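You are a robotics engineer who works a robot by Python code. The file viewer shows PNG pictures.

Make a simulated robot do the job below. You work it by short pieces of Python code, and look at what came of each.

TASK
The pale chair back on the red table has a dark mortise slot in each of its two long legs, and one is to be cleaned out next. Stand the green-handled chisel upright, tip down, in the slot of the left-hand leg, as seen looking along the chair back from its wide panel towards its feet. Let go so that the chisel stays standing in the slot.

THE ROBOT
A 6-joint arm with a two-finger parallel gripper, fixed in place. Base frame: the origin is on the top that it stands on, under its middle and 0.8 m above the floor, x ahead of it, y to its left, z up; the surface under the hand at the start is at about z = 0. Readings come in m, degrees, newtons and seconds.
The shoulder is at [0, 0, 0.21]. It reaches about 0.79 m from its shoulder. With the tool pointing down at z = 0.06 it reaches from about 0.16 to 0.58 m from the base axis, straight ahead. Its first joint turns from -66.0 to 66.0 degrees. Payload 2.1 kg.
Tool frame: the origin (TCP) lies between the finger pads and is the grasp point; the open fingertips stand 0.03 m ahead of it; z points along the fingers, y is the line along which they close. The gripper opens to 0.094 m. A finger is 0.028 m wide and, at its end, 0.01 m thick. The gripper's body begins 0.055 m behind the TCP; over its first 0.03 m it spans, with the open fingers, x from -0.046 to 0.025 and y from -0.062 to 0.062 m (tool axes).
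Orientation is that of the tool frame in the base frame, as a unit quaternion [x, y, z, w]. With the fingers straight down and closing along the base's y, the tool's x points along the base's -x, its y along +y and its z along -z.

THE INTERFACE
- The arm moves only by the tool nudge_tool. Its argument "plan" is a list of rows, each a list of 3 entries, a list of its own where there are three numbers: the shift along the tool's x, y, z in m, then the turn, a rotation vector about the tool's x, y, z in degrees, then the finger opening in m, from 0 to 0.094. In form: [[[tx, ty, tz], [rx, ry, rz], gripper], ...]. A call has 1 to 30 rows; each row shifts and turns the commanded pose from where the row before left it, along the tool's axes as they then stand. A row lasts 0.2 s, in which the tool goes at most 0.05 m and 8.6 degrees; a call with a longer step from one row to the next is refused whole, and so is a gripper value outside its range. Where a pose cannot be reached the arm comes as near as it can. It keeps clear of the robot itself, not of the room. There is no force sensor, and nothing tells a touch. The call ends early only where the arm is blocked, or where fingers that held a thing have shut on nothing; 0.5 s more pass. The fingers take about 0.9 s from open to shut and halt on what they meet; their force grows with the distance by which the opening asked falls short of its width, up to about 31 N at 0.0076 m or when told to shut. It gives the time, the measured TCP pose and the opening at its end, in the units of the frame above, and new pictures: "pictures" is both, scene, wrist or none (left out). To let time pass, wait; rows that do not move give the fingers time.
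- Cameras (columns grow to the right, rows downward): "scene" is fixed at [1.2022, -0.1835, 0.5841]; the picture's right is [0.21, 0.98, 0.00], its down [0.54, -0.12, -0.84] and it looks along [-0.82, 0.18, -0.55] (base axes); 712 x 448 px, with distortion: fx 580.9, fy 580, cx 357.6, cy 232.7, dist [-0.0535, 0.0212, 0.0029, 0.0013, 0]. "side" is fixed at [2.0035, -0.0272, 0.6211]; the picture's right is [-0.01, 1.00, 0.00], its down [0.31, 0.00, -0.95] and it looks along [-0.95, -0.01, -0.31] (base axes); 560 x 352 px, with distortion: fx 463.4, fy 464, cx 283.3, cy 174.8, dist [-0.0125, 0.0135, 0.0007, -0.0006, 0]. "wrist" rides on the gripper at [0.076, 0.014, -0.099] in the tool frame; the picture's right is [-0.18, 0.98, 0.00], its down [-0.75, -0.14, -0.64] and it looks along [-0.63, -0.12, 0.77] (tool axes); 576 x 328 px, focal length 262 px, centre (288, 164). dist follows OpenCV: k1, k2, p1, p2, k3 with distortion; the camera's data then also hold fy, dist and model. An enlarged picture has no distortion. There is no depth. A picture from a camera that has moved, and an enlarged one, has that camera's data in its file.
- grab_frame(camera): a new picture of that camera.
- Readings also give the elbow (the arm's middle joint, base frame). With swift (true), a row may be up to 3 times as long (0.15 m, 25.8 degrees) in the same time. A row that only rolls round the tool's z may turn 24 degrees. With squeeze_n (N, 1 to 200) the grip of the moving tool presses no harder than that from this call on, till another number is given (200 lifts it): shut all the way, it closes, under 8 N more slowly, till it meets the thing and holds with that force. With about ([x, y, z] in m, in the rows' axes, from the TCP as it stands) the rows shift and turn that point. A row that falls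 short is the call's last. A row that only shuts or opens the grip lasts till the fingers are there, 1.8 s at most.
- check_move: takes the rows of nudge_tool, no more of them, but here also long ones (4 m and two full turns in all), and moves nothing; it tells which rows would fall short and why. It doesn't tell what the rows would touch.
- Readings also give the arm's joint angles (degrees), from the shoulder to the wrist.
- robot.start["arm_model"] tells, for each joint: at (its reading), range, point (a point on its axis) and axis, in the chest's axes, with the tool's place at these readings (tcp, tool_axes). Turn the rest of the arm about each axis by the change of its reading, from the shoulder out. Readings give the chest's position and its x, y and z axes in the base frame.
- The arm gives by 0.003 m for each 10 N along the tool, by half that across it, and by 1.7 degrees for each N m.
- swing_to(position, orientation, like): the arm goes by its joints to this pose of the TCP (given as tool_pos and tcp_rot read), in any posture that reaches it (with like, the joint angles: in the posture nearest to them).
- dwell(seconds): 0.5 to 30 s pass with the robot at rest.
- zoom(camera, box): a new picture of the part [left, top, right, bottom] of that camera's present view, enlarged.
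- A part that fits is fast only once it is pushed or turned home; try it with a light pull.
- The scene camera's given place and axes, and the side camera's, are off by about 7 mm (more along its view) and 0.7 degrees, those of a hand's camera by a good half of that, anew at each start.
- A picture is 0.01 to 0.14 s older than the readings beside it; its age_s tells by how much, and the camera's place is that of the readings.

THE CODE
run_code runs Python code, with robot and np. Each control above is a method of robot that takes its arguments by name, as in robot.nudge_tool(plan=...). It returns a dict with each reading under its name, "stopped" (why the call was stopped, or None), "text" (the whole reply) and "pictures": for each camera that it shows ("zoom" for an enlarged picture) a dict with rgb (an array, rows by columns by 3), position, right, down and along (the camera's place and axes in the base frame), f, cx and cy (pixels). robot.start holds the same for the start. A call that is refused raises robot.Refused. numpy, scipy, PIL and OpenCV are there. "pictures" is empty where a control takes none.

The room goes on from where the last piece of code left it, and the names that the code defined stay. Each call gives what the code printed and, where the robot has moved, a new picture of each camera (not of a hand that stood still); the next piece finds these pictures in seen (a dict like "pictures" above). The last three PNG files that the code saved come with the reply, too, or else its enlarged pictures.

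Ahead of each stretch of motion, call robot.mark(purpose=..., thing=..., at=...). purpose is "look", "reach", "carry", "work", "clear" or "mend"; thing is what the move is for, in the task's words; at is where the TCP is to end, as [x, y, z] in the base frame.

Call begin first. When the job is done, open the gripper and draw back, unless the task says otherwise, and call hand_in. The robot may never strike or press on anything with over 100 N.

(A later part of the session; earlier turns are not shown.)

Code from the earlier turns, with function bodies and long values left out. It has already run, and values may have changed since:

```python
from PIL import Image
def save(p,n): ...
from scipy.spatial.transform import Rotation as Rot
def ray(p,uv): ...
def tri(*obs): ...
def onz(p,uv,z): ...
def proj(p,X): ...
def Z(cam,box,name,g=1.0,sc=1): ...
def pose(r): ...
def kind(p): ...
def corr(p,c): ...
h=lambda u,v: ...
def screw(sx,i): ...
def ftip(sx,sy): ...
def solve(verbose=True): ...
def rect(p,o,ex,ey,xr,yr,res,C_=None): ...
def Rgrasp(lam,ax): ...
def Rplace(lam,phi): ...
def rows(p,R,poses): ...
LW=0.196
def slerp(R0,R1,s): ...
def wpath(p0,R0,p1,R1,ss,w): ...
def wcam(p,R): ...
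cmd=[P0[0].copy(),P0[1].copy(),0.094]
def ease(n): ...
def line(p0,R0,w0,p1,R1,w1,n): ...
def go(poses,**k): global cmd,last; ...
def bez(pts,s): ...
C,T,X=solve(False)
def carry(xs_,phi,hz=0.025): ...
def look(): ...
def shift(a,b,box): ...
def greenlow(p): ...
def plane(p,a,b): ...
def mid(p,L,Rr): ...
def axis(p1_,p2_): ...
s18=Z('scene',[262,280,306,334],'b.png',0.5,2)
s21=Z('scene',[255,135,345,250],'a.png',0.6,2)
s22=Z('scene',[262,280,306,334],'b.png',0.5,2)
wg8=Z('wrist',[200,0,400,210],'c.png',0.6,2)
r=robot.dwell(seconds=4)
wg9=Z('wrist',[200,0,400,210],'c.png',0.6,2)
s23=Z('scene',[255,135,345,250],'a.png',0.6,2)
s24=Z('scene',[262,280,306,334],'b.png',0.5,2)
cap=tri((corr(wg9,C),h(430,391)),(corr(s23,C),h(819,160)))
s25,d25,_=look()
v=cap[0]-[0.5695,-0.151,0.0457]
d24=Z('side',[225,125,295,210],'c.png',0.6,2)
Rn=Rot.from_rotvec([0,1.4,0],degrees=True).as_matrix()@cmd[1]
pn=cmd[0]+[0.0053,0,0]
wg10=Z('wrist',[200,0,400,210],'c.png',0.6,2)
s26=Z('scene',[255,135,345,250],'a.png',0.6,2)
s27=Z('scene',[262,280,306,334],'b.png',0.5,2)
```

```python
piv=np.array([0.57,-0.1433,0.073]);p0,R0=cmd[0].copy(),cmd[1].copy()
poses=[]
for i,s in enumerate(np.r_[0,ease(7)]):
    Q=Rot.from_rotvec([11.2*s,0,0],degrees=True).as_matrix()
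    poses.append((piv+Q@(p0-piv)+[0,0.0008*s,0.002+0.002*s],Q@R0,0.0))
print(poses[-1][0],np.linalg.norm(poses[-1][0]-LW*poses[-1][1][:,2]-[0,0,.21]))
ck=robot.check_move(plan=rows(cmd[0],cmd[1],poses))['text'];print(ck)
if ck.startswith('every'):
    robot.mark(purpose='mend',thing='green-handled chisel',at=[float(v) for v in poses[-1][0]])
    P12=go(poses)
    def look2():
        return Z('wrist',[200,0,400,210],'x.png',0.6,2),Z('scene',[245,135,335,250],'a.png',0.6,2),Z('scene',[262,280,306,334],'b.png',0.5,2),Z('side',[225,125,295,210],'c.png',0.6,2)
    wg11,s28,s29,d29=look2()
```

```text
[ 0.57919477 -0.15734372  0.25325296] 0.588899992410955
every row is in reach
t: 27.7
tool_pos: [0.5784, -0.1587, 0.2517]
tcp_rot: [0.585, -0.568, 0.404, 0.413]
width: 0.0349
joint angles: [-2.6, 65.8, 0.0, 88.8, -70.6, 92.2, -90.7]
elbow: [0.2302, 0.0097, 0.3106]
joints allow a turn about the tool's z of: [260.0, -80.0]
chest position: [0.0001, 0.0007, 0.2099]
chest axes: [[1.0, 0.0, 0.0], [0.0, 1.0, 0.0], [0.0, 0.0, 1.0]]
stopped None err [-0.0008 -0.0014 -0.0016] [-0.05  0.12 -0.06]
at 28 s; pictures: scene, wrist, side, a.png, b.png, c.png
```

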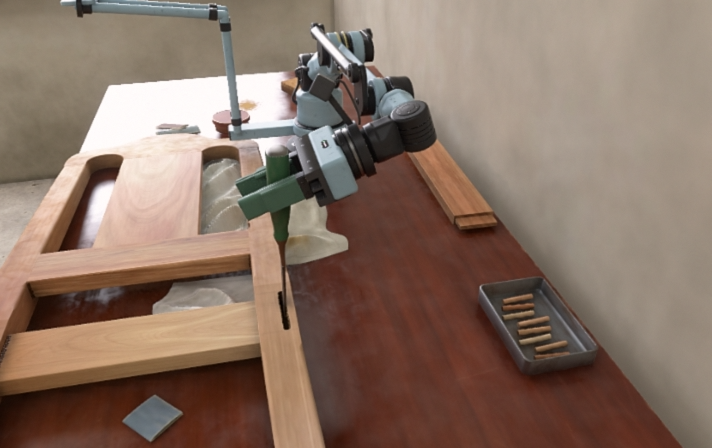

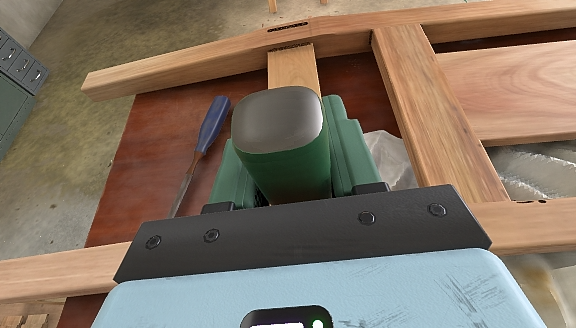

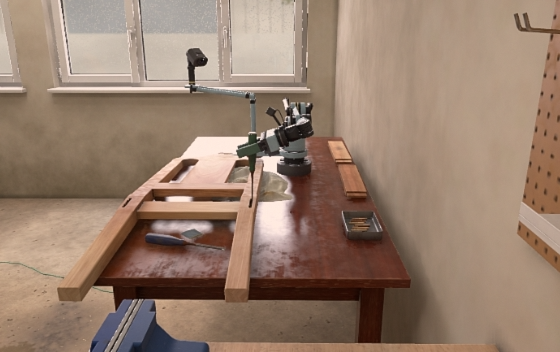

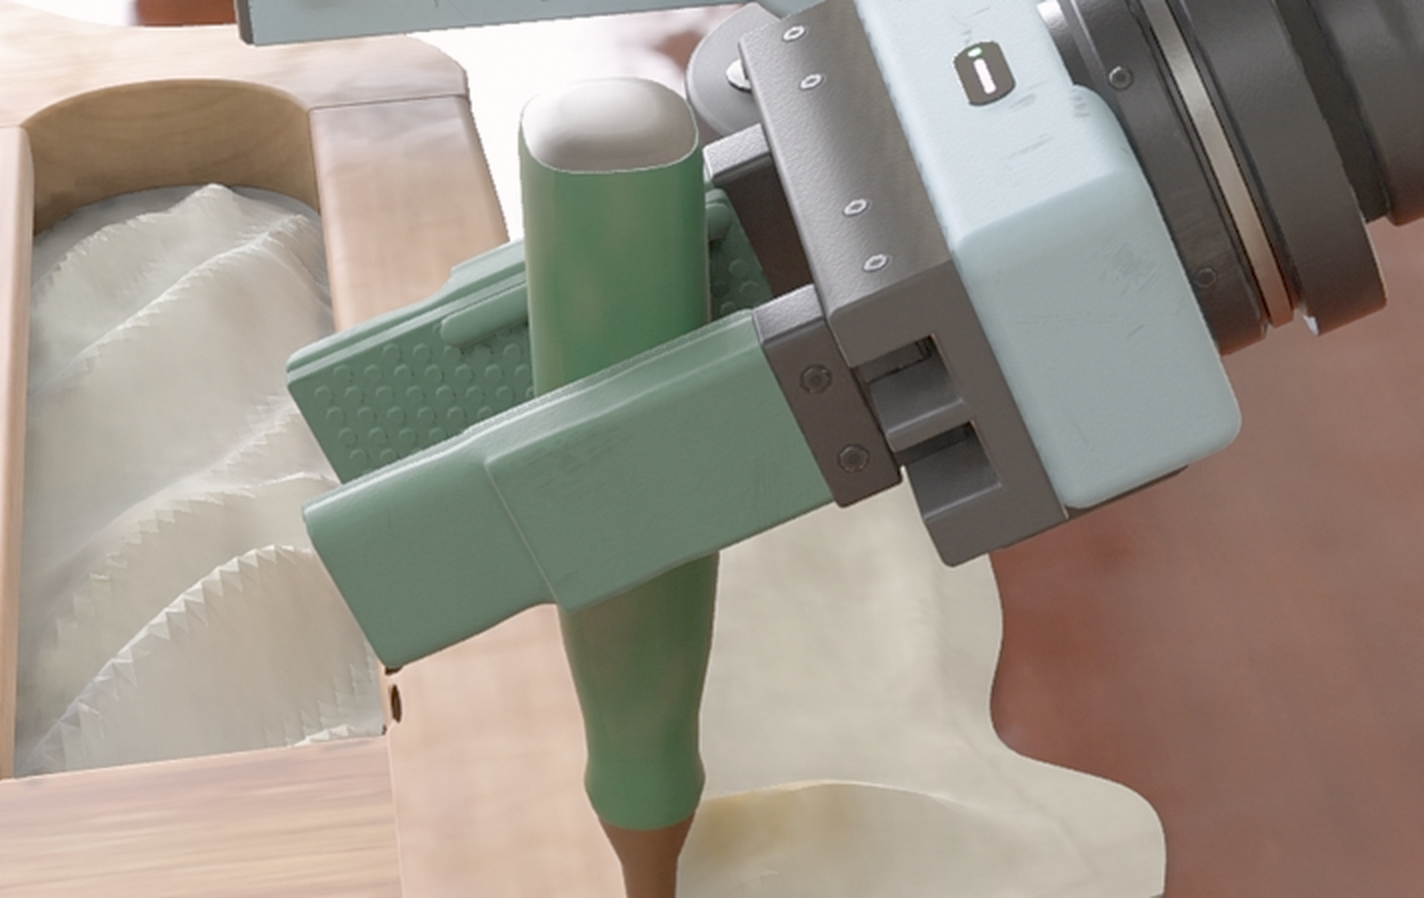

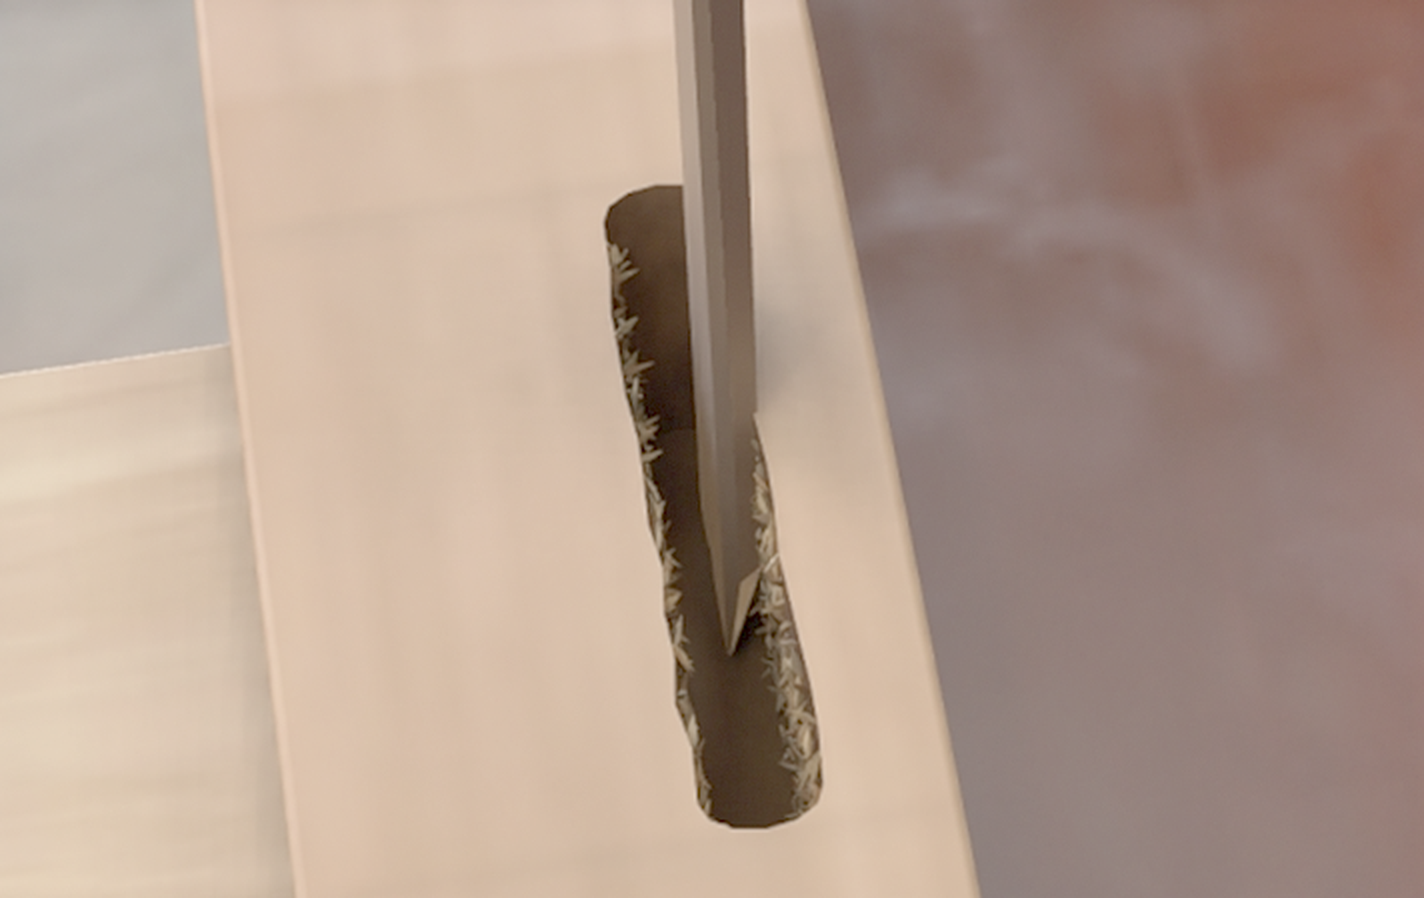

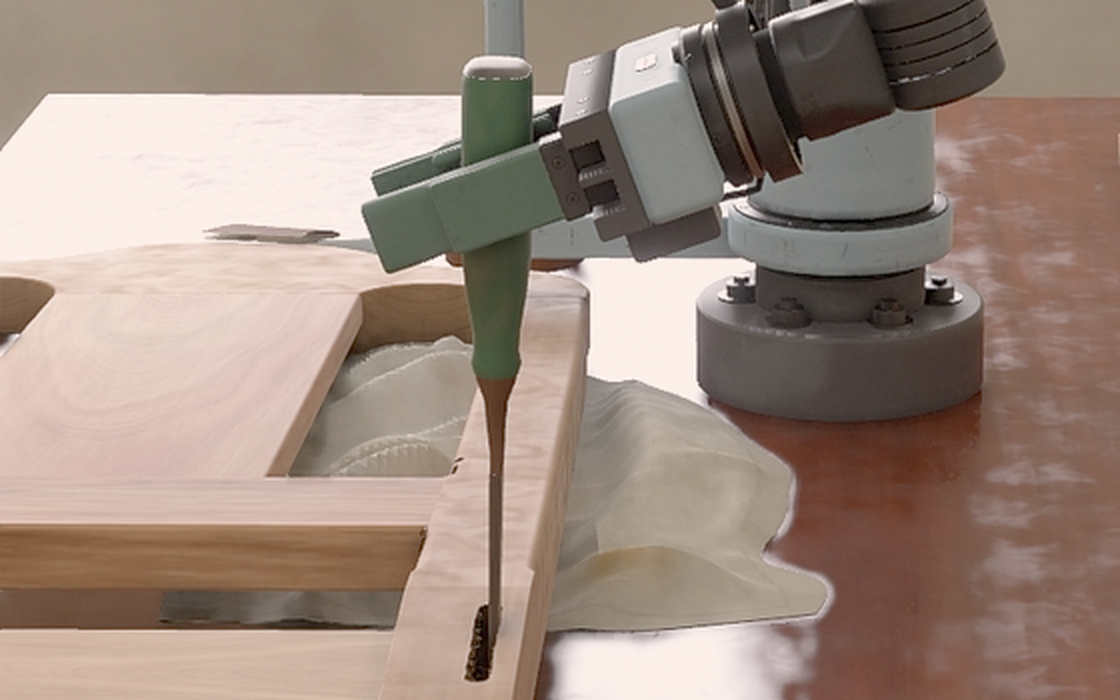

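```python
print('now',axis(mid(wg11,(h(370,462),h(480,637)),(h(657,350),h(674,617))),plane(s28,h(610,125),h(645,790))))
pUp=cmd[0].copy()
robot.mark(purpose='work',thing='green-handled chisel',at=[float(v) for v in cmd[0]-[0,0,0.0065]])
P13=go(line(*cmd,cmd[0]+[0,0,-0.0065],cmd[1],0.0,4))
wg12,s30,s31,d31=look2()
print(shift(s28,s30,(268,45,343,95)),shift(s29,s31,(355,290,375,335)),shift(wg11,wg12,(210,200,310,260)))
```

```text
now (array([0.86, 1.75]), array([ 0.5741, -0.1462,  0.046 ]), array([ 0.5772, -0.14  ,  0.25  ]))
t: 28.8
tool_pos: [0.5784, -0.159, 0.25]
tcp_rot: [0.585, -0.567, 0.406, 0.413]
width: 0.0349
joint angles: [-2.6, 65.6, 0.0, 89.7, -70.7, 92.2, -90.7]
elbow: [0.2302, 0.0097, 0.3106]
joints allow a turn about the tool's z of: [260.0, -80.0]
chest position: [0.0001, 0.0007, 0.2099]
chest axes: [[1.0, 0.0, 0.0002], [0.0, 1.0, 0.0], [-0.0002, 0.0, 1.0]]
stopped None err [-0.0008 -0.0017  0.0032] [-0.23  0.03  0.1 ]
(1, 9) (0, 13) (0, 0)
at 29 s; pictures: scene, wrist, side, a.png, b.png, c.png
```

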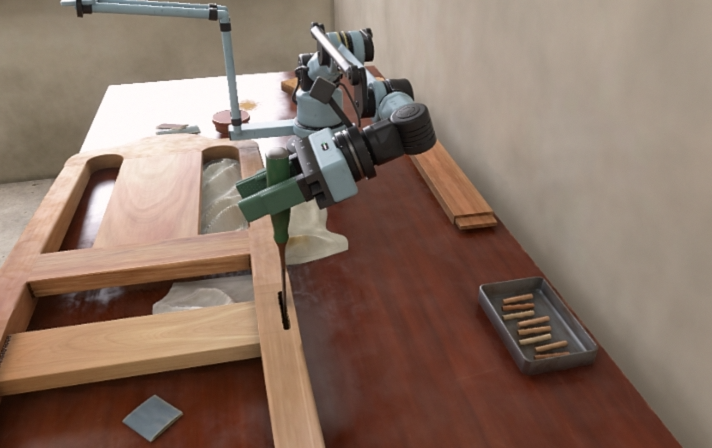

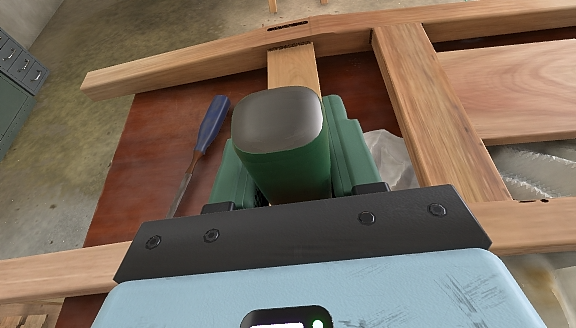

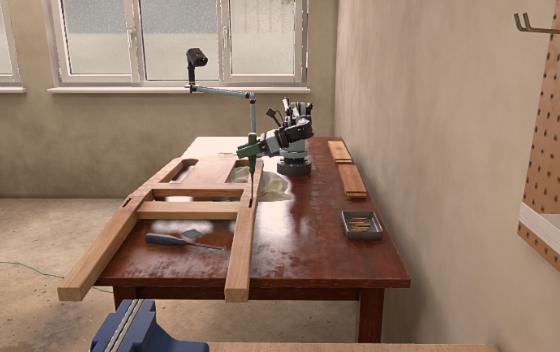

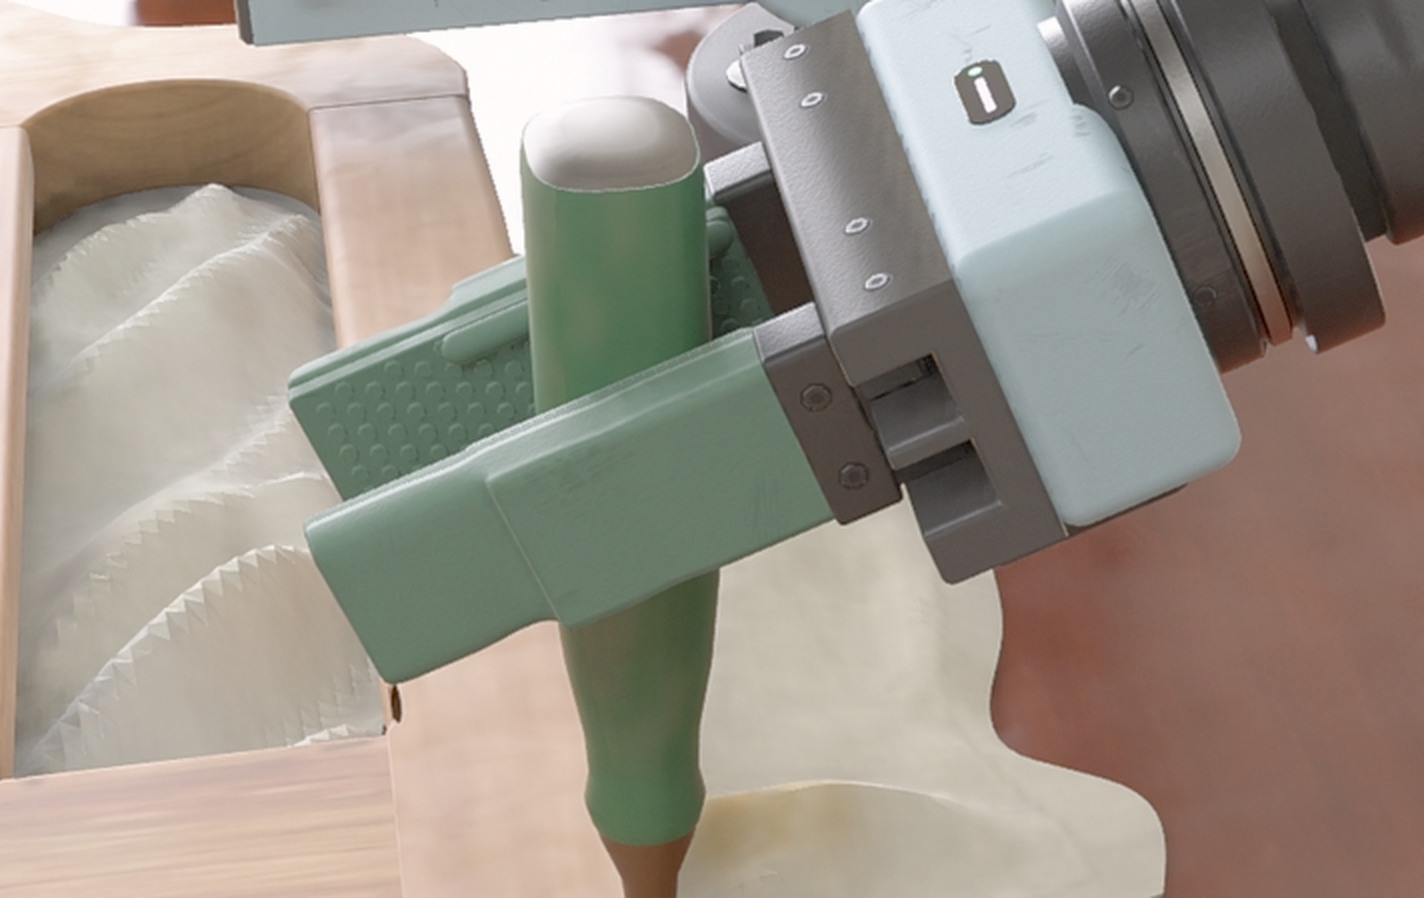

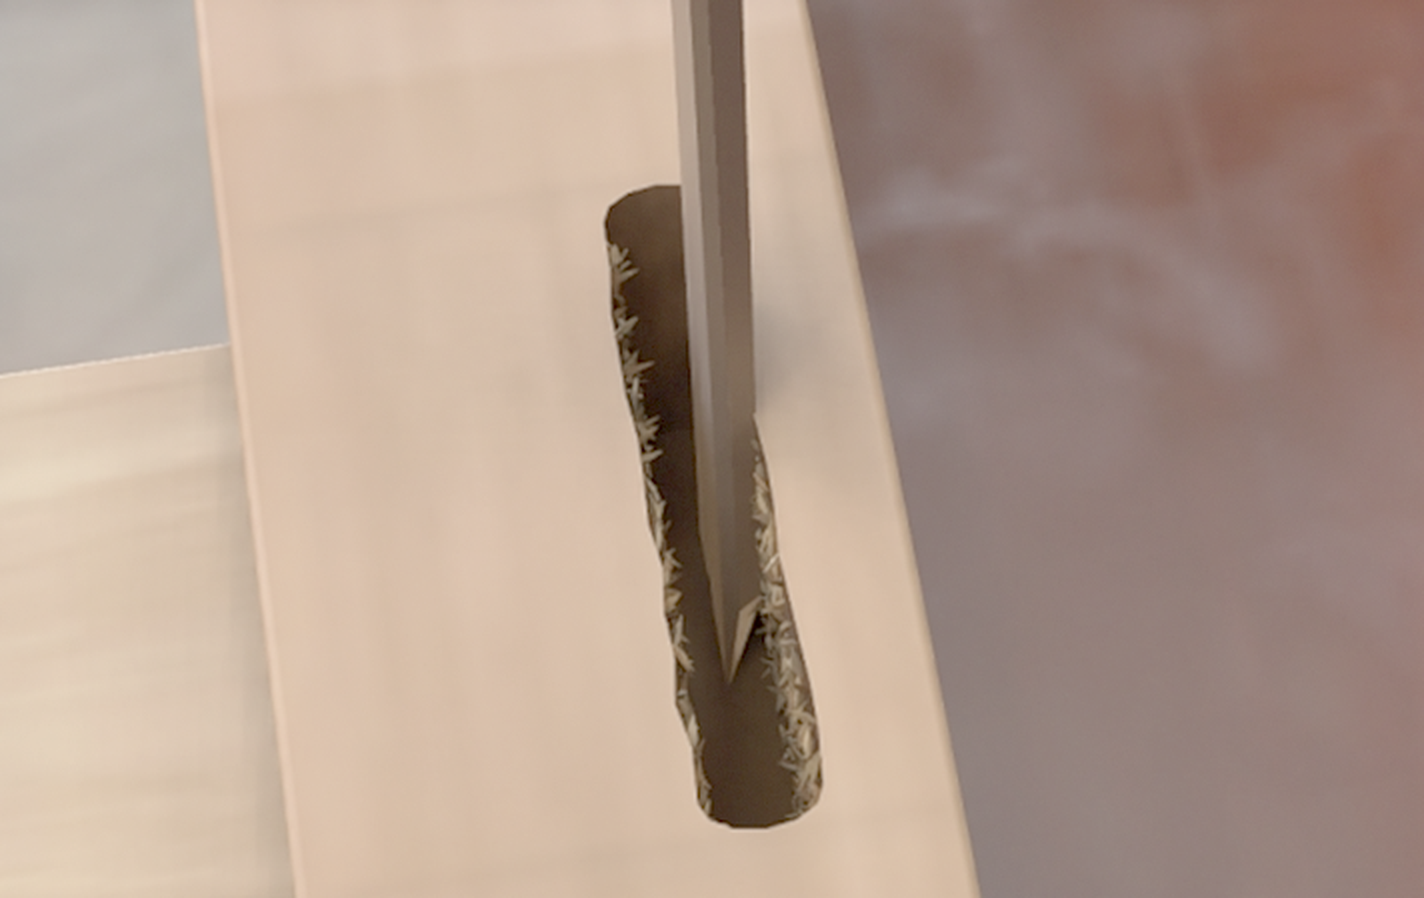

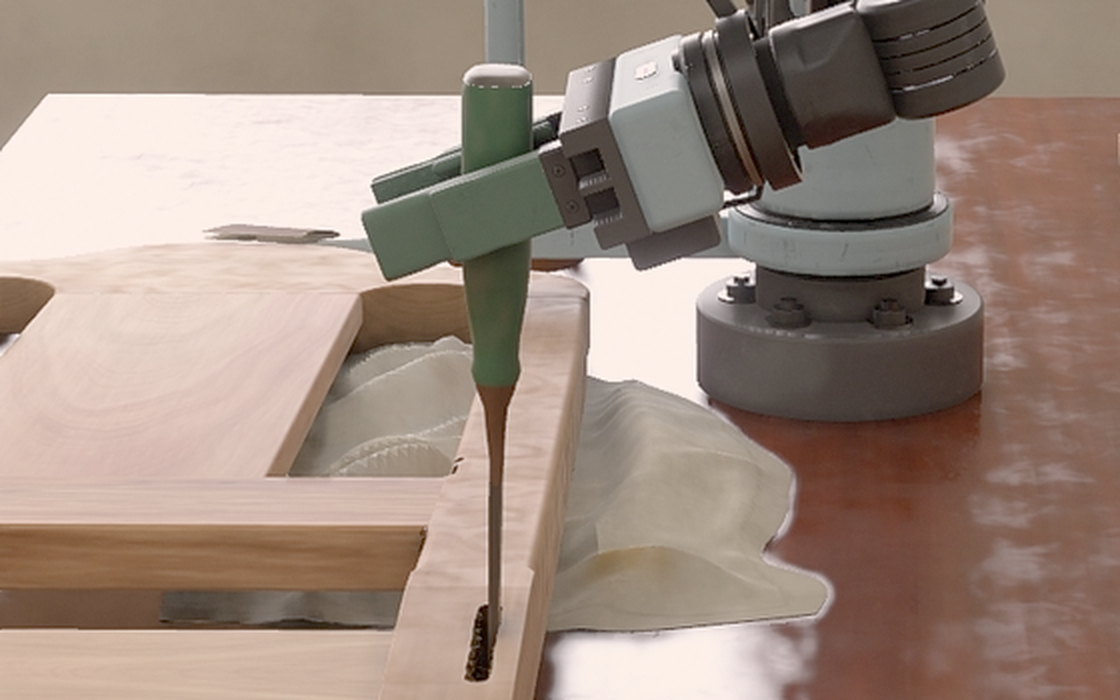

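```python
print('cap settled',tri((corr(wg9,C),h(430,391)),(corr(s23,C),h(819,160))),tri((corr(d24,C),h(608,94)),(corr(s23,C),h(819,160))))
print('cap gripped',tri((corr(wg10,C),h(505,372)),(corr(s26,C),h(817,155))))
print('cap now',tri((corr(wg12,C),h(505,372)),(corr(s30,C),h(611,144))),tri((corr(d31,C),h(497,76)),(corr(s30,C),h(611,144))))
print('heel settled',onz(corr(s24,C),h(714,604),0.0455+0.0084),'now',onz(corr(s31,C),h(759,599),0.0455+0.0089))
def crop(p,b,k=4,g=0.5): 
    im=Image.fromarray(((p['rgb'][b[1]:b[3],b[0]:b[2]]/255.)**g*255).astype(np.uint8));return np.array(im.resize((im.width*k,im.height*k),Image.LANCZOS))
Image.fromarray(np.hstack([crop(p,(320,170,410,360)) for p in (s18,s24,s31)])).save('a.png')
Image.fromarray(np.hstack([wg10['rgb'],wg12['rgb']])).save('b.png')
```

```text
cap settled (array([ 0.5798, -0.0962,  0.2926]), [0.0006, 0.0006]) (array([ 0.5857, -0.0967,  0.2948]), [0.0001, 0.0001])
cap gripped (array([ 0.5786, -0.0966,  0.2933]), [0.0009, 0.0009])
cap now (array([ 0.5776, -0.1392,  0.2991]), [0.001, 0.001]) (array([ 0.5844, -0.139 ,  0.3015]), [0.0001, 0.0001])
heel settled [ 0.582  -0.1484  0.0539] now [ 0.5828 -0.1446  0.0544]
at 29 s; pictures: a.png, b.png
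```

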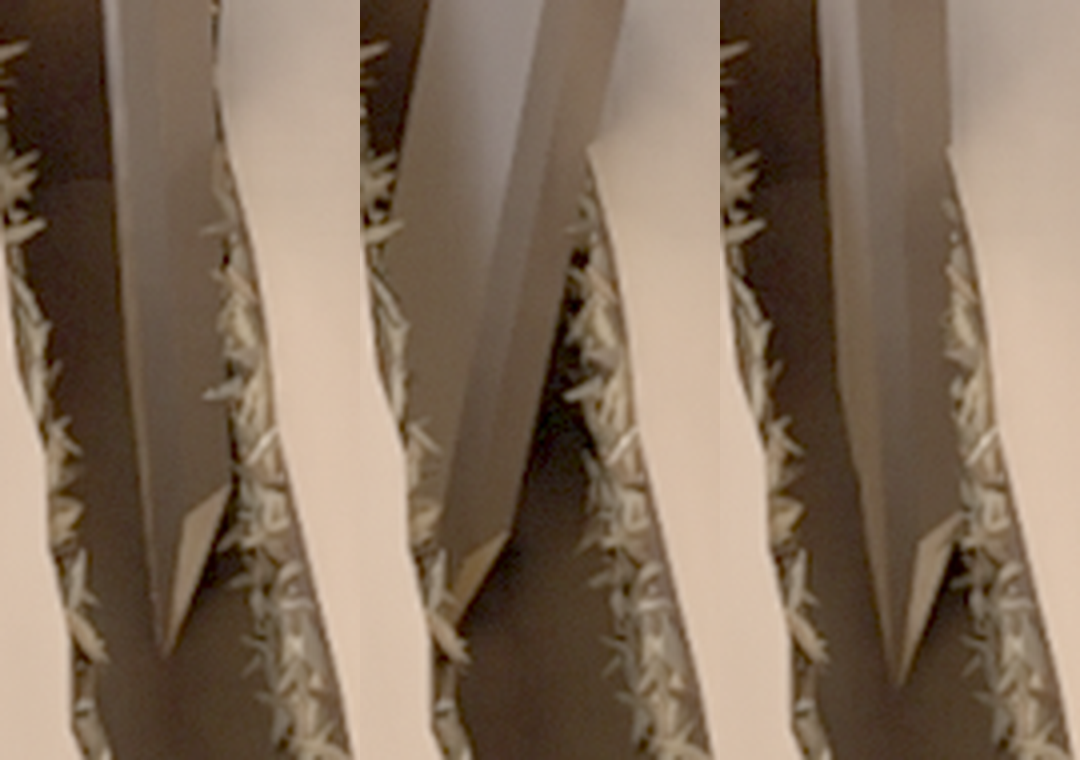

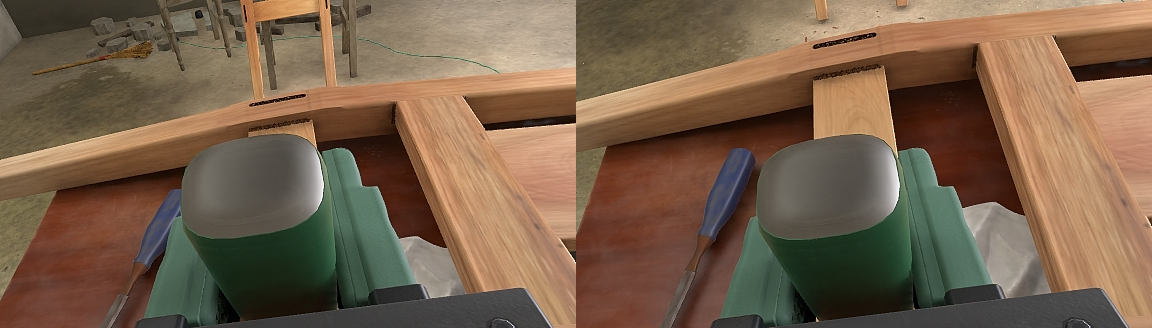

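```python
p1=cmd[0]+[0.001,0.0002,0.0032];R1=Rot.from_rotvec([0,0.28,0],degrees=True).as_matrix()@cmd[1]
robot.mark(purpose='clear',thing='green-handled chisel',at=[float(v) for v in p1])
P14=go(line(*cmd,p1,R1,0.0,2)+[(p1,R1,w) for w in (0.030,0.0335,0.037,0.037,0.041,0.046)])
wa,sa_,sb_,da=look2()
robot.dwell(seconds=1.5)
wg13,s32,s33,d33=look2()
print(shift(s30,sa_,(268,54,343,104)),shift(s30,s32,(268,54,343,104)),shift(s31,s33,(355,300,375,345)),shift(wg12,wa,(210,200,310,260)),shift(wg12,wg13,(210,200,310,260)))
```

```text
t: 31.4
tool_pos: [0.5804, -0.1589, 0.2485]
tcp_rot: [0.587, -0.567, 0.403, 0.414]
width: 0.046
joint angles: [-2.6, 66.8, 0.0, 88.7, -70.6, 92.3, -90.9]
elbow: [0.2297, 0.0108, 0.3081]
joints allow a turn about the tool's z of: [260.0, -80.0]
chest position: [0.0001, 0.0007, 0.2099]
chest axes: [[1.0, 0.0, 0.0], [0.0, 1.0, 0.0], [0.0, 0.0, 1.0]]
stopped None err [ 0.0002 -0.0018 -0.0015] [-0.    0.11  0.05]
(39, 0) (39, 0) (-7, 2) (9, 58) (9, 58)
at 33 s; pictures: scene, wrist, side, a.png, b.png, c.png
```

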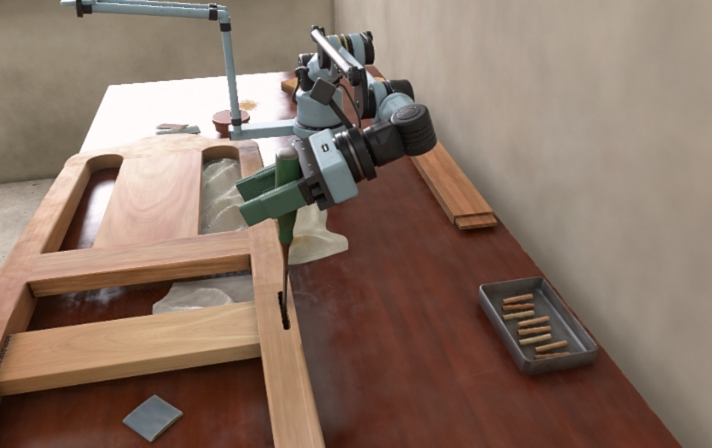

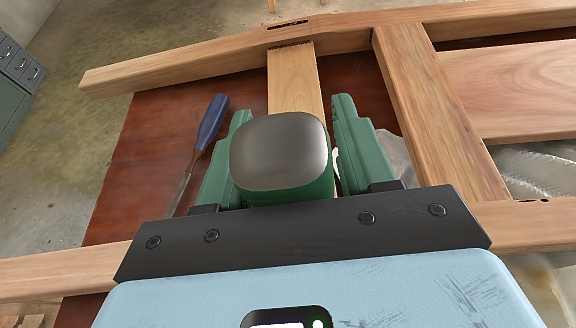

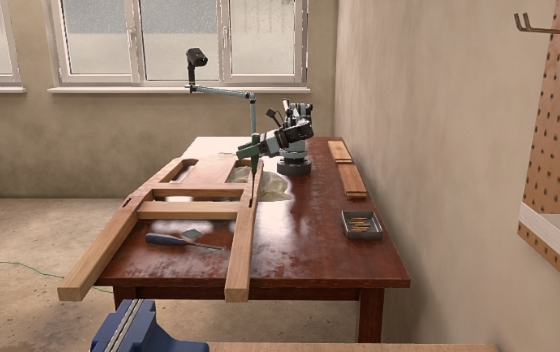

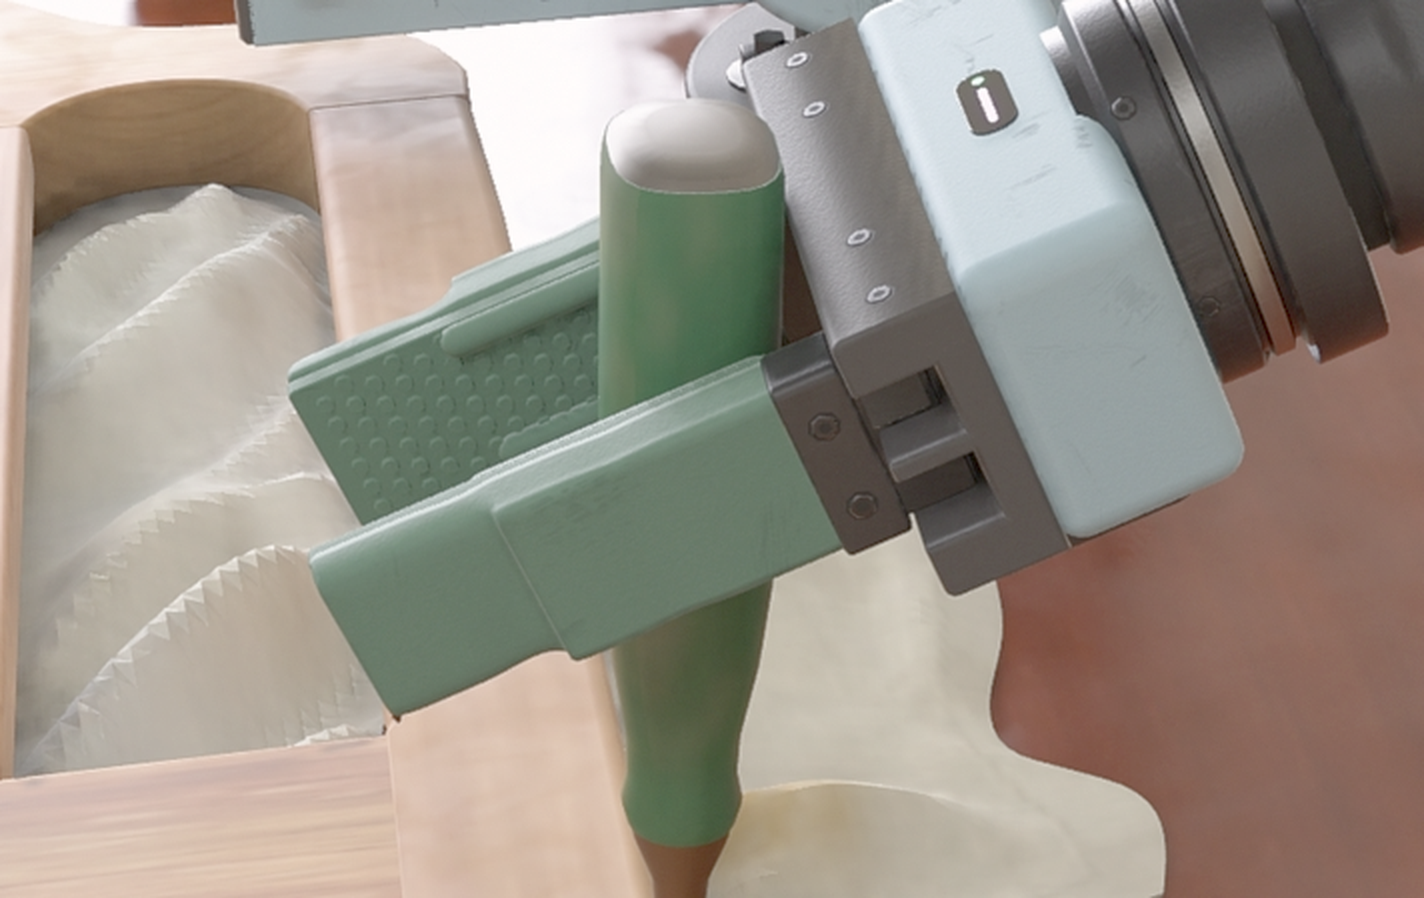

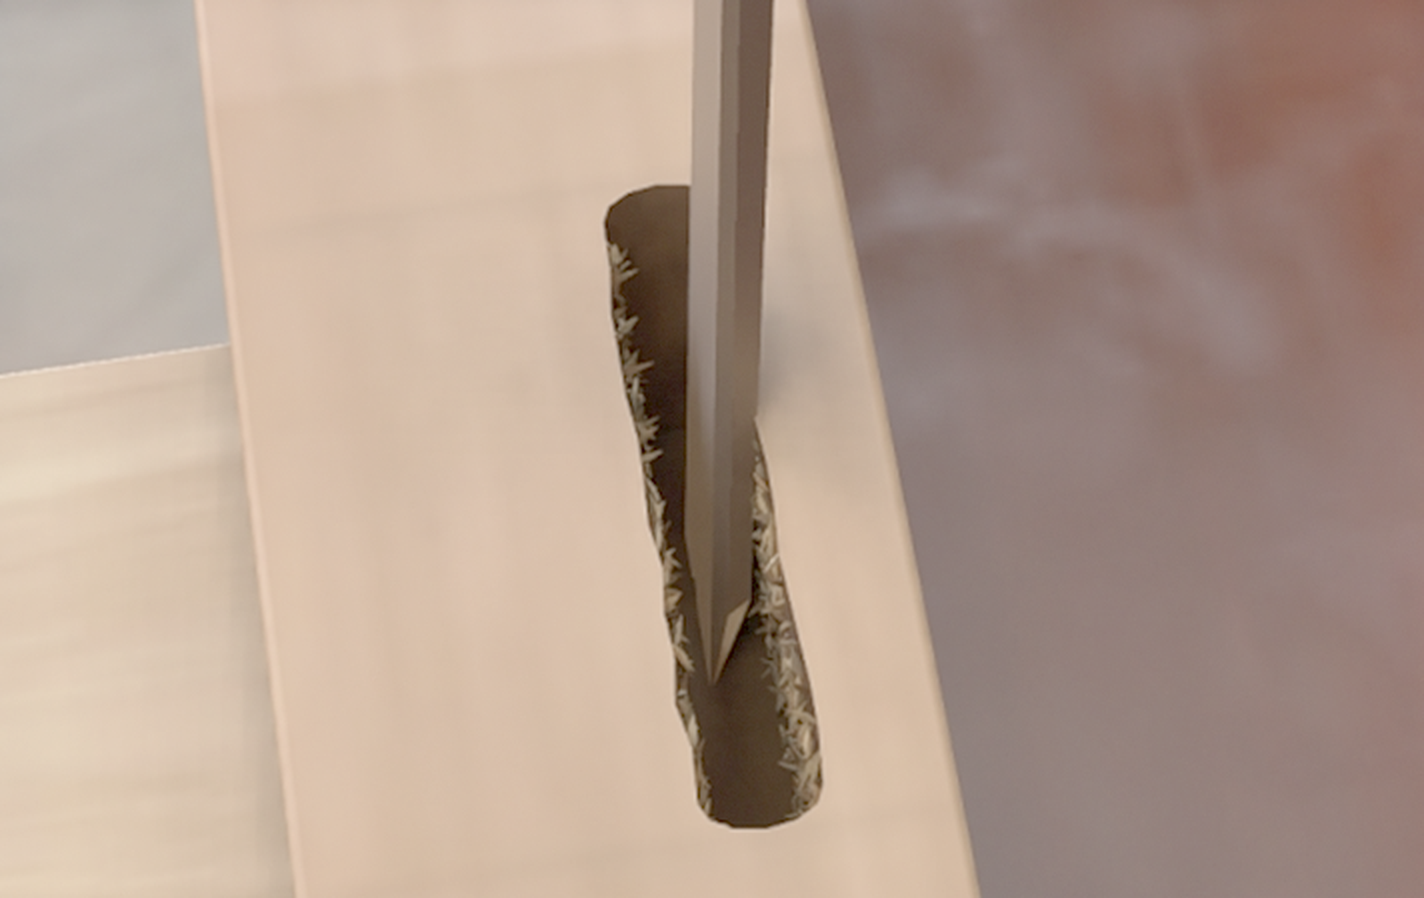

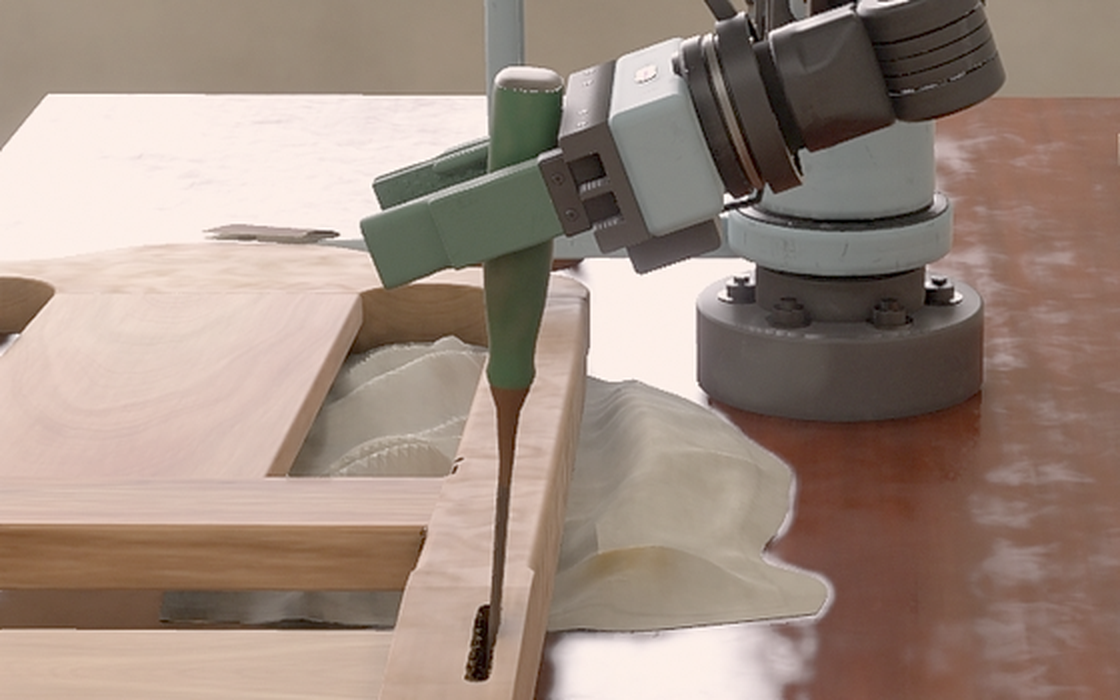

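```python
p0,R0=cmd[0].copy(),cmd[1].copy()
pEnd=np.array([0.565,-0.005,0.265])
robot.mark(purpose='clear',thing='green-handled chisel',at=[float(v) for v in pEnd])
ps=[(p0+np.array([-0.001,0.042,-0.003])*s,R0,0.046 if s<0.85 else 0.06) for s in ease(9)]
ck=robot.check_move(plan=rows(cmd[0],cmd[1],ps))['text'];print(ck)
P15=go(ps)
wg14,s34,s35,d35=look2()
```

```text
every row is in reach
t: 35.4
tool_pos: [0.5789, -0.1177, 0.2451]
tcp_rot: [0.587, -0.567, 0.403, 0.413]
width: 0.0599
joint angles: [-6.7, 68.3, 0.0, 88.0, -70.5, 96.1, -89.6]
elbow: [0.2312, 0.0256, 0.3015]
joints allow a turn about the tool's z of: [260.0, -80.0]
chest position: [0.0001, 0.0007, 0.2099]
chest axes: [[1.0, 0.0, 0.0], [0.0, 1.0, 0.0], [0.0, 0.0, 1.0]]
stopped None err [-0.0003 -0.0026 -0.0019] [0.06 0.04 0.09]
at 35 s; pictures: scene, wrist, side, a.png, b.png, c.png
```

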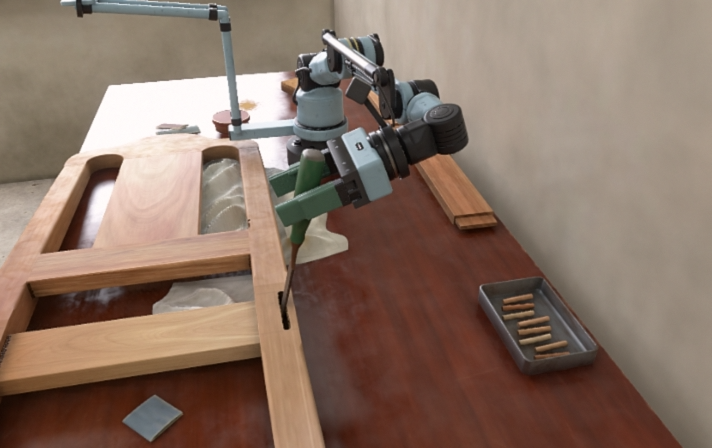

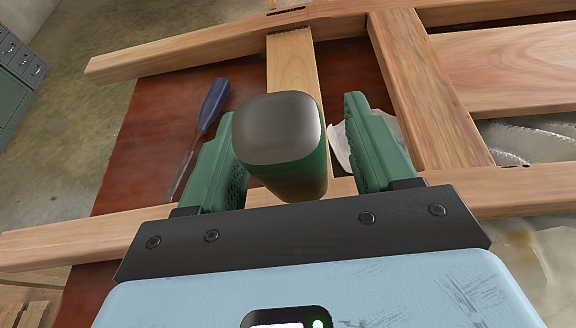

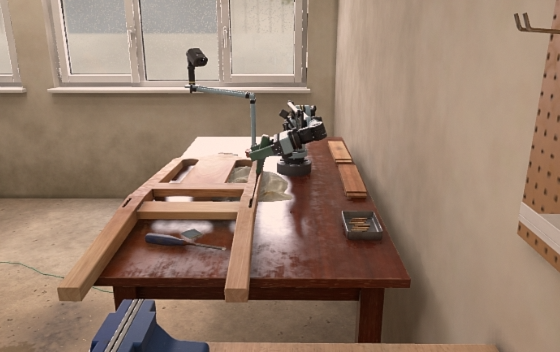

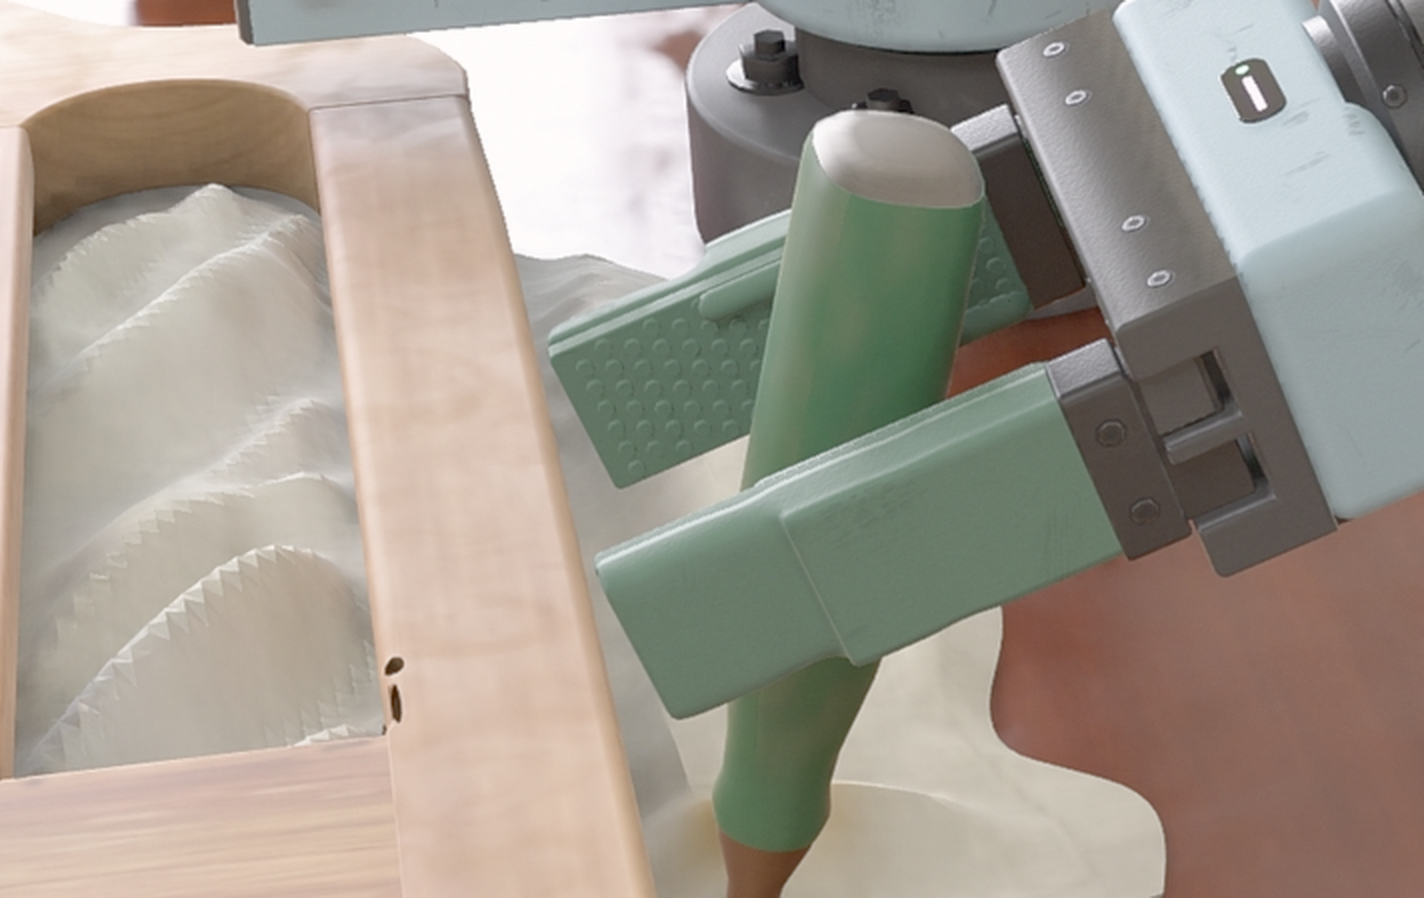

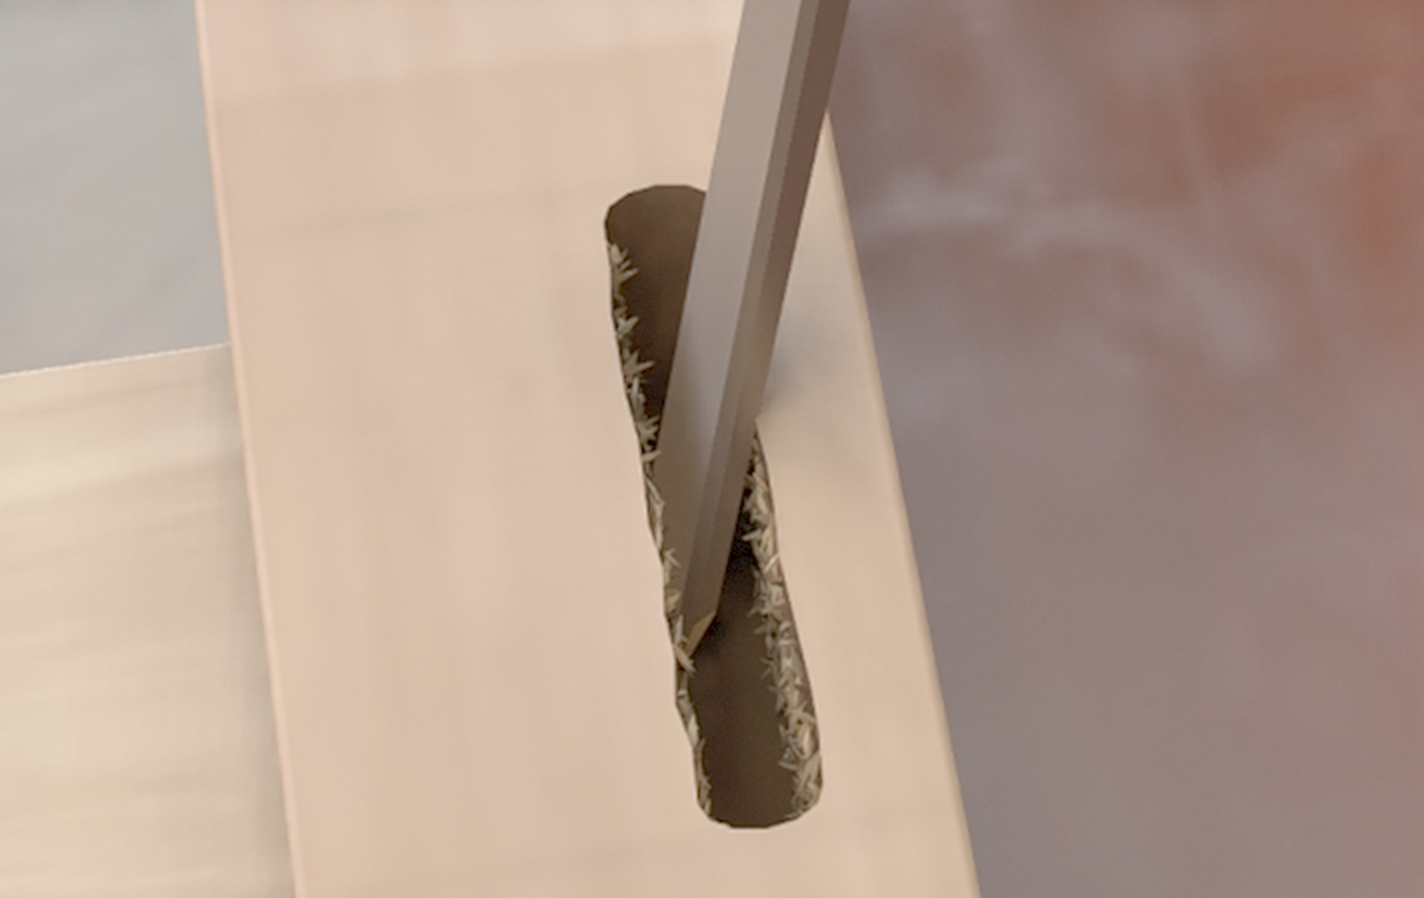

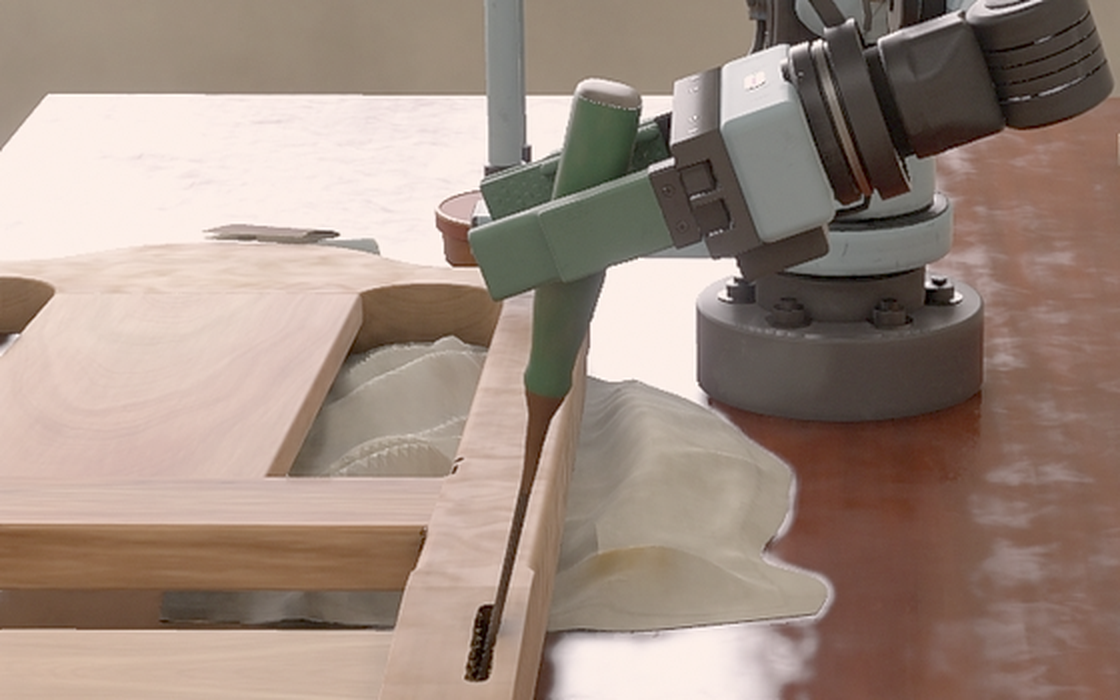

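```python
p0,R0=cmd[0].copy(),cmd[1].copy()
RE=Rot.from_rotvec([0,0,7],degrees=True).as_matrix()@R0
pts=[p0,p0+[-0.001,0.07,0.008],pEnd]
ps=[(bez(pts,s),slerp(R0,RE,s),min(0.094,0.07+0.12*s)) for s in ease(8)]
ck=robot.check_move(plan=rows(cmd[0],cmd[1],ps))['text'];print(ck,[round(np.linalg.norm(p[0]-LW*p[1][:,2]-[0,0,.21]),3) for p in ps])
if ck.startswith('every'):
    robot.mark(purpose='clear',thing='green-handled chisel',at=[float(v) for v in pEnd])
    P16=go(ps)
    robot.dwell(seconds=3)
    wg15,s36,s37,d37=look2()
    print(shift(s34,s36,(410,60,485,110)),shift(s35,s37,(345,280,365,330)))
    cap=tri((corr(d37,C),h(608,94)),(corr(s36,C),h(897,160)))[0];print(cap)
```

```text
every row is in reach [np.float64(0.591), np.float64(0.591), np.float64(0.59), np.float64(0.589), np.float64(0.588), np.float64(0.586), np.float64(0.584), np.float64(0.583)]
t: 37.4
tool_pos: [0.5648, -0.0069, 0.2642]
tcp_rot: [0.62, -0.529, 0.43, 0.388]
width: 0.0939
joint angles: [-18.1, 61.2, 0.0, 90.5, -70.4, 100.1, -88.1]
elbow: [0.2093, 0.0702, 0.3311]
joints allow a turn about the tool's z of: [260.0, -80.0]
chest position: [0.0001, 0.0007, 0.2099]
chest axes: [[1.0, 0.0, 0.0], [0.0, 1.0, 0.0], [0.0, 0.0, 1.0]]
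stopped None err [-0.0002 -0.0019 -0.0008] [-0.2  -0.08  0.23]
(-2, 3) (0, 0)
[ 0.5854 -0.0967  0.2948]
at 40 s; pictures: scene, wrist, side, a.png, b.png, c.png
```

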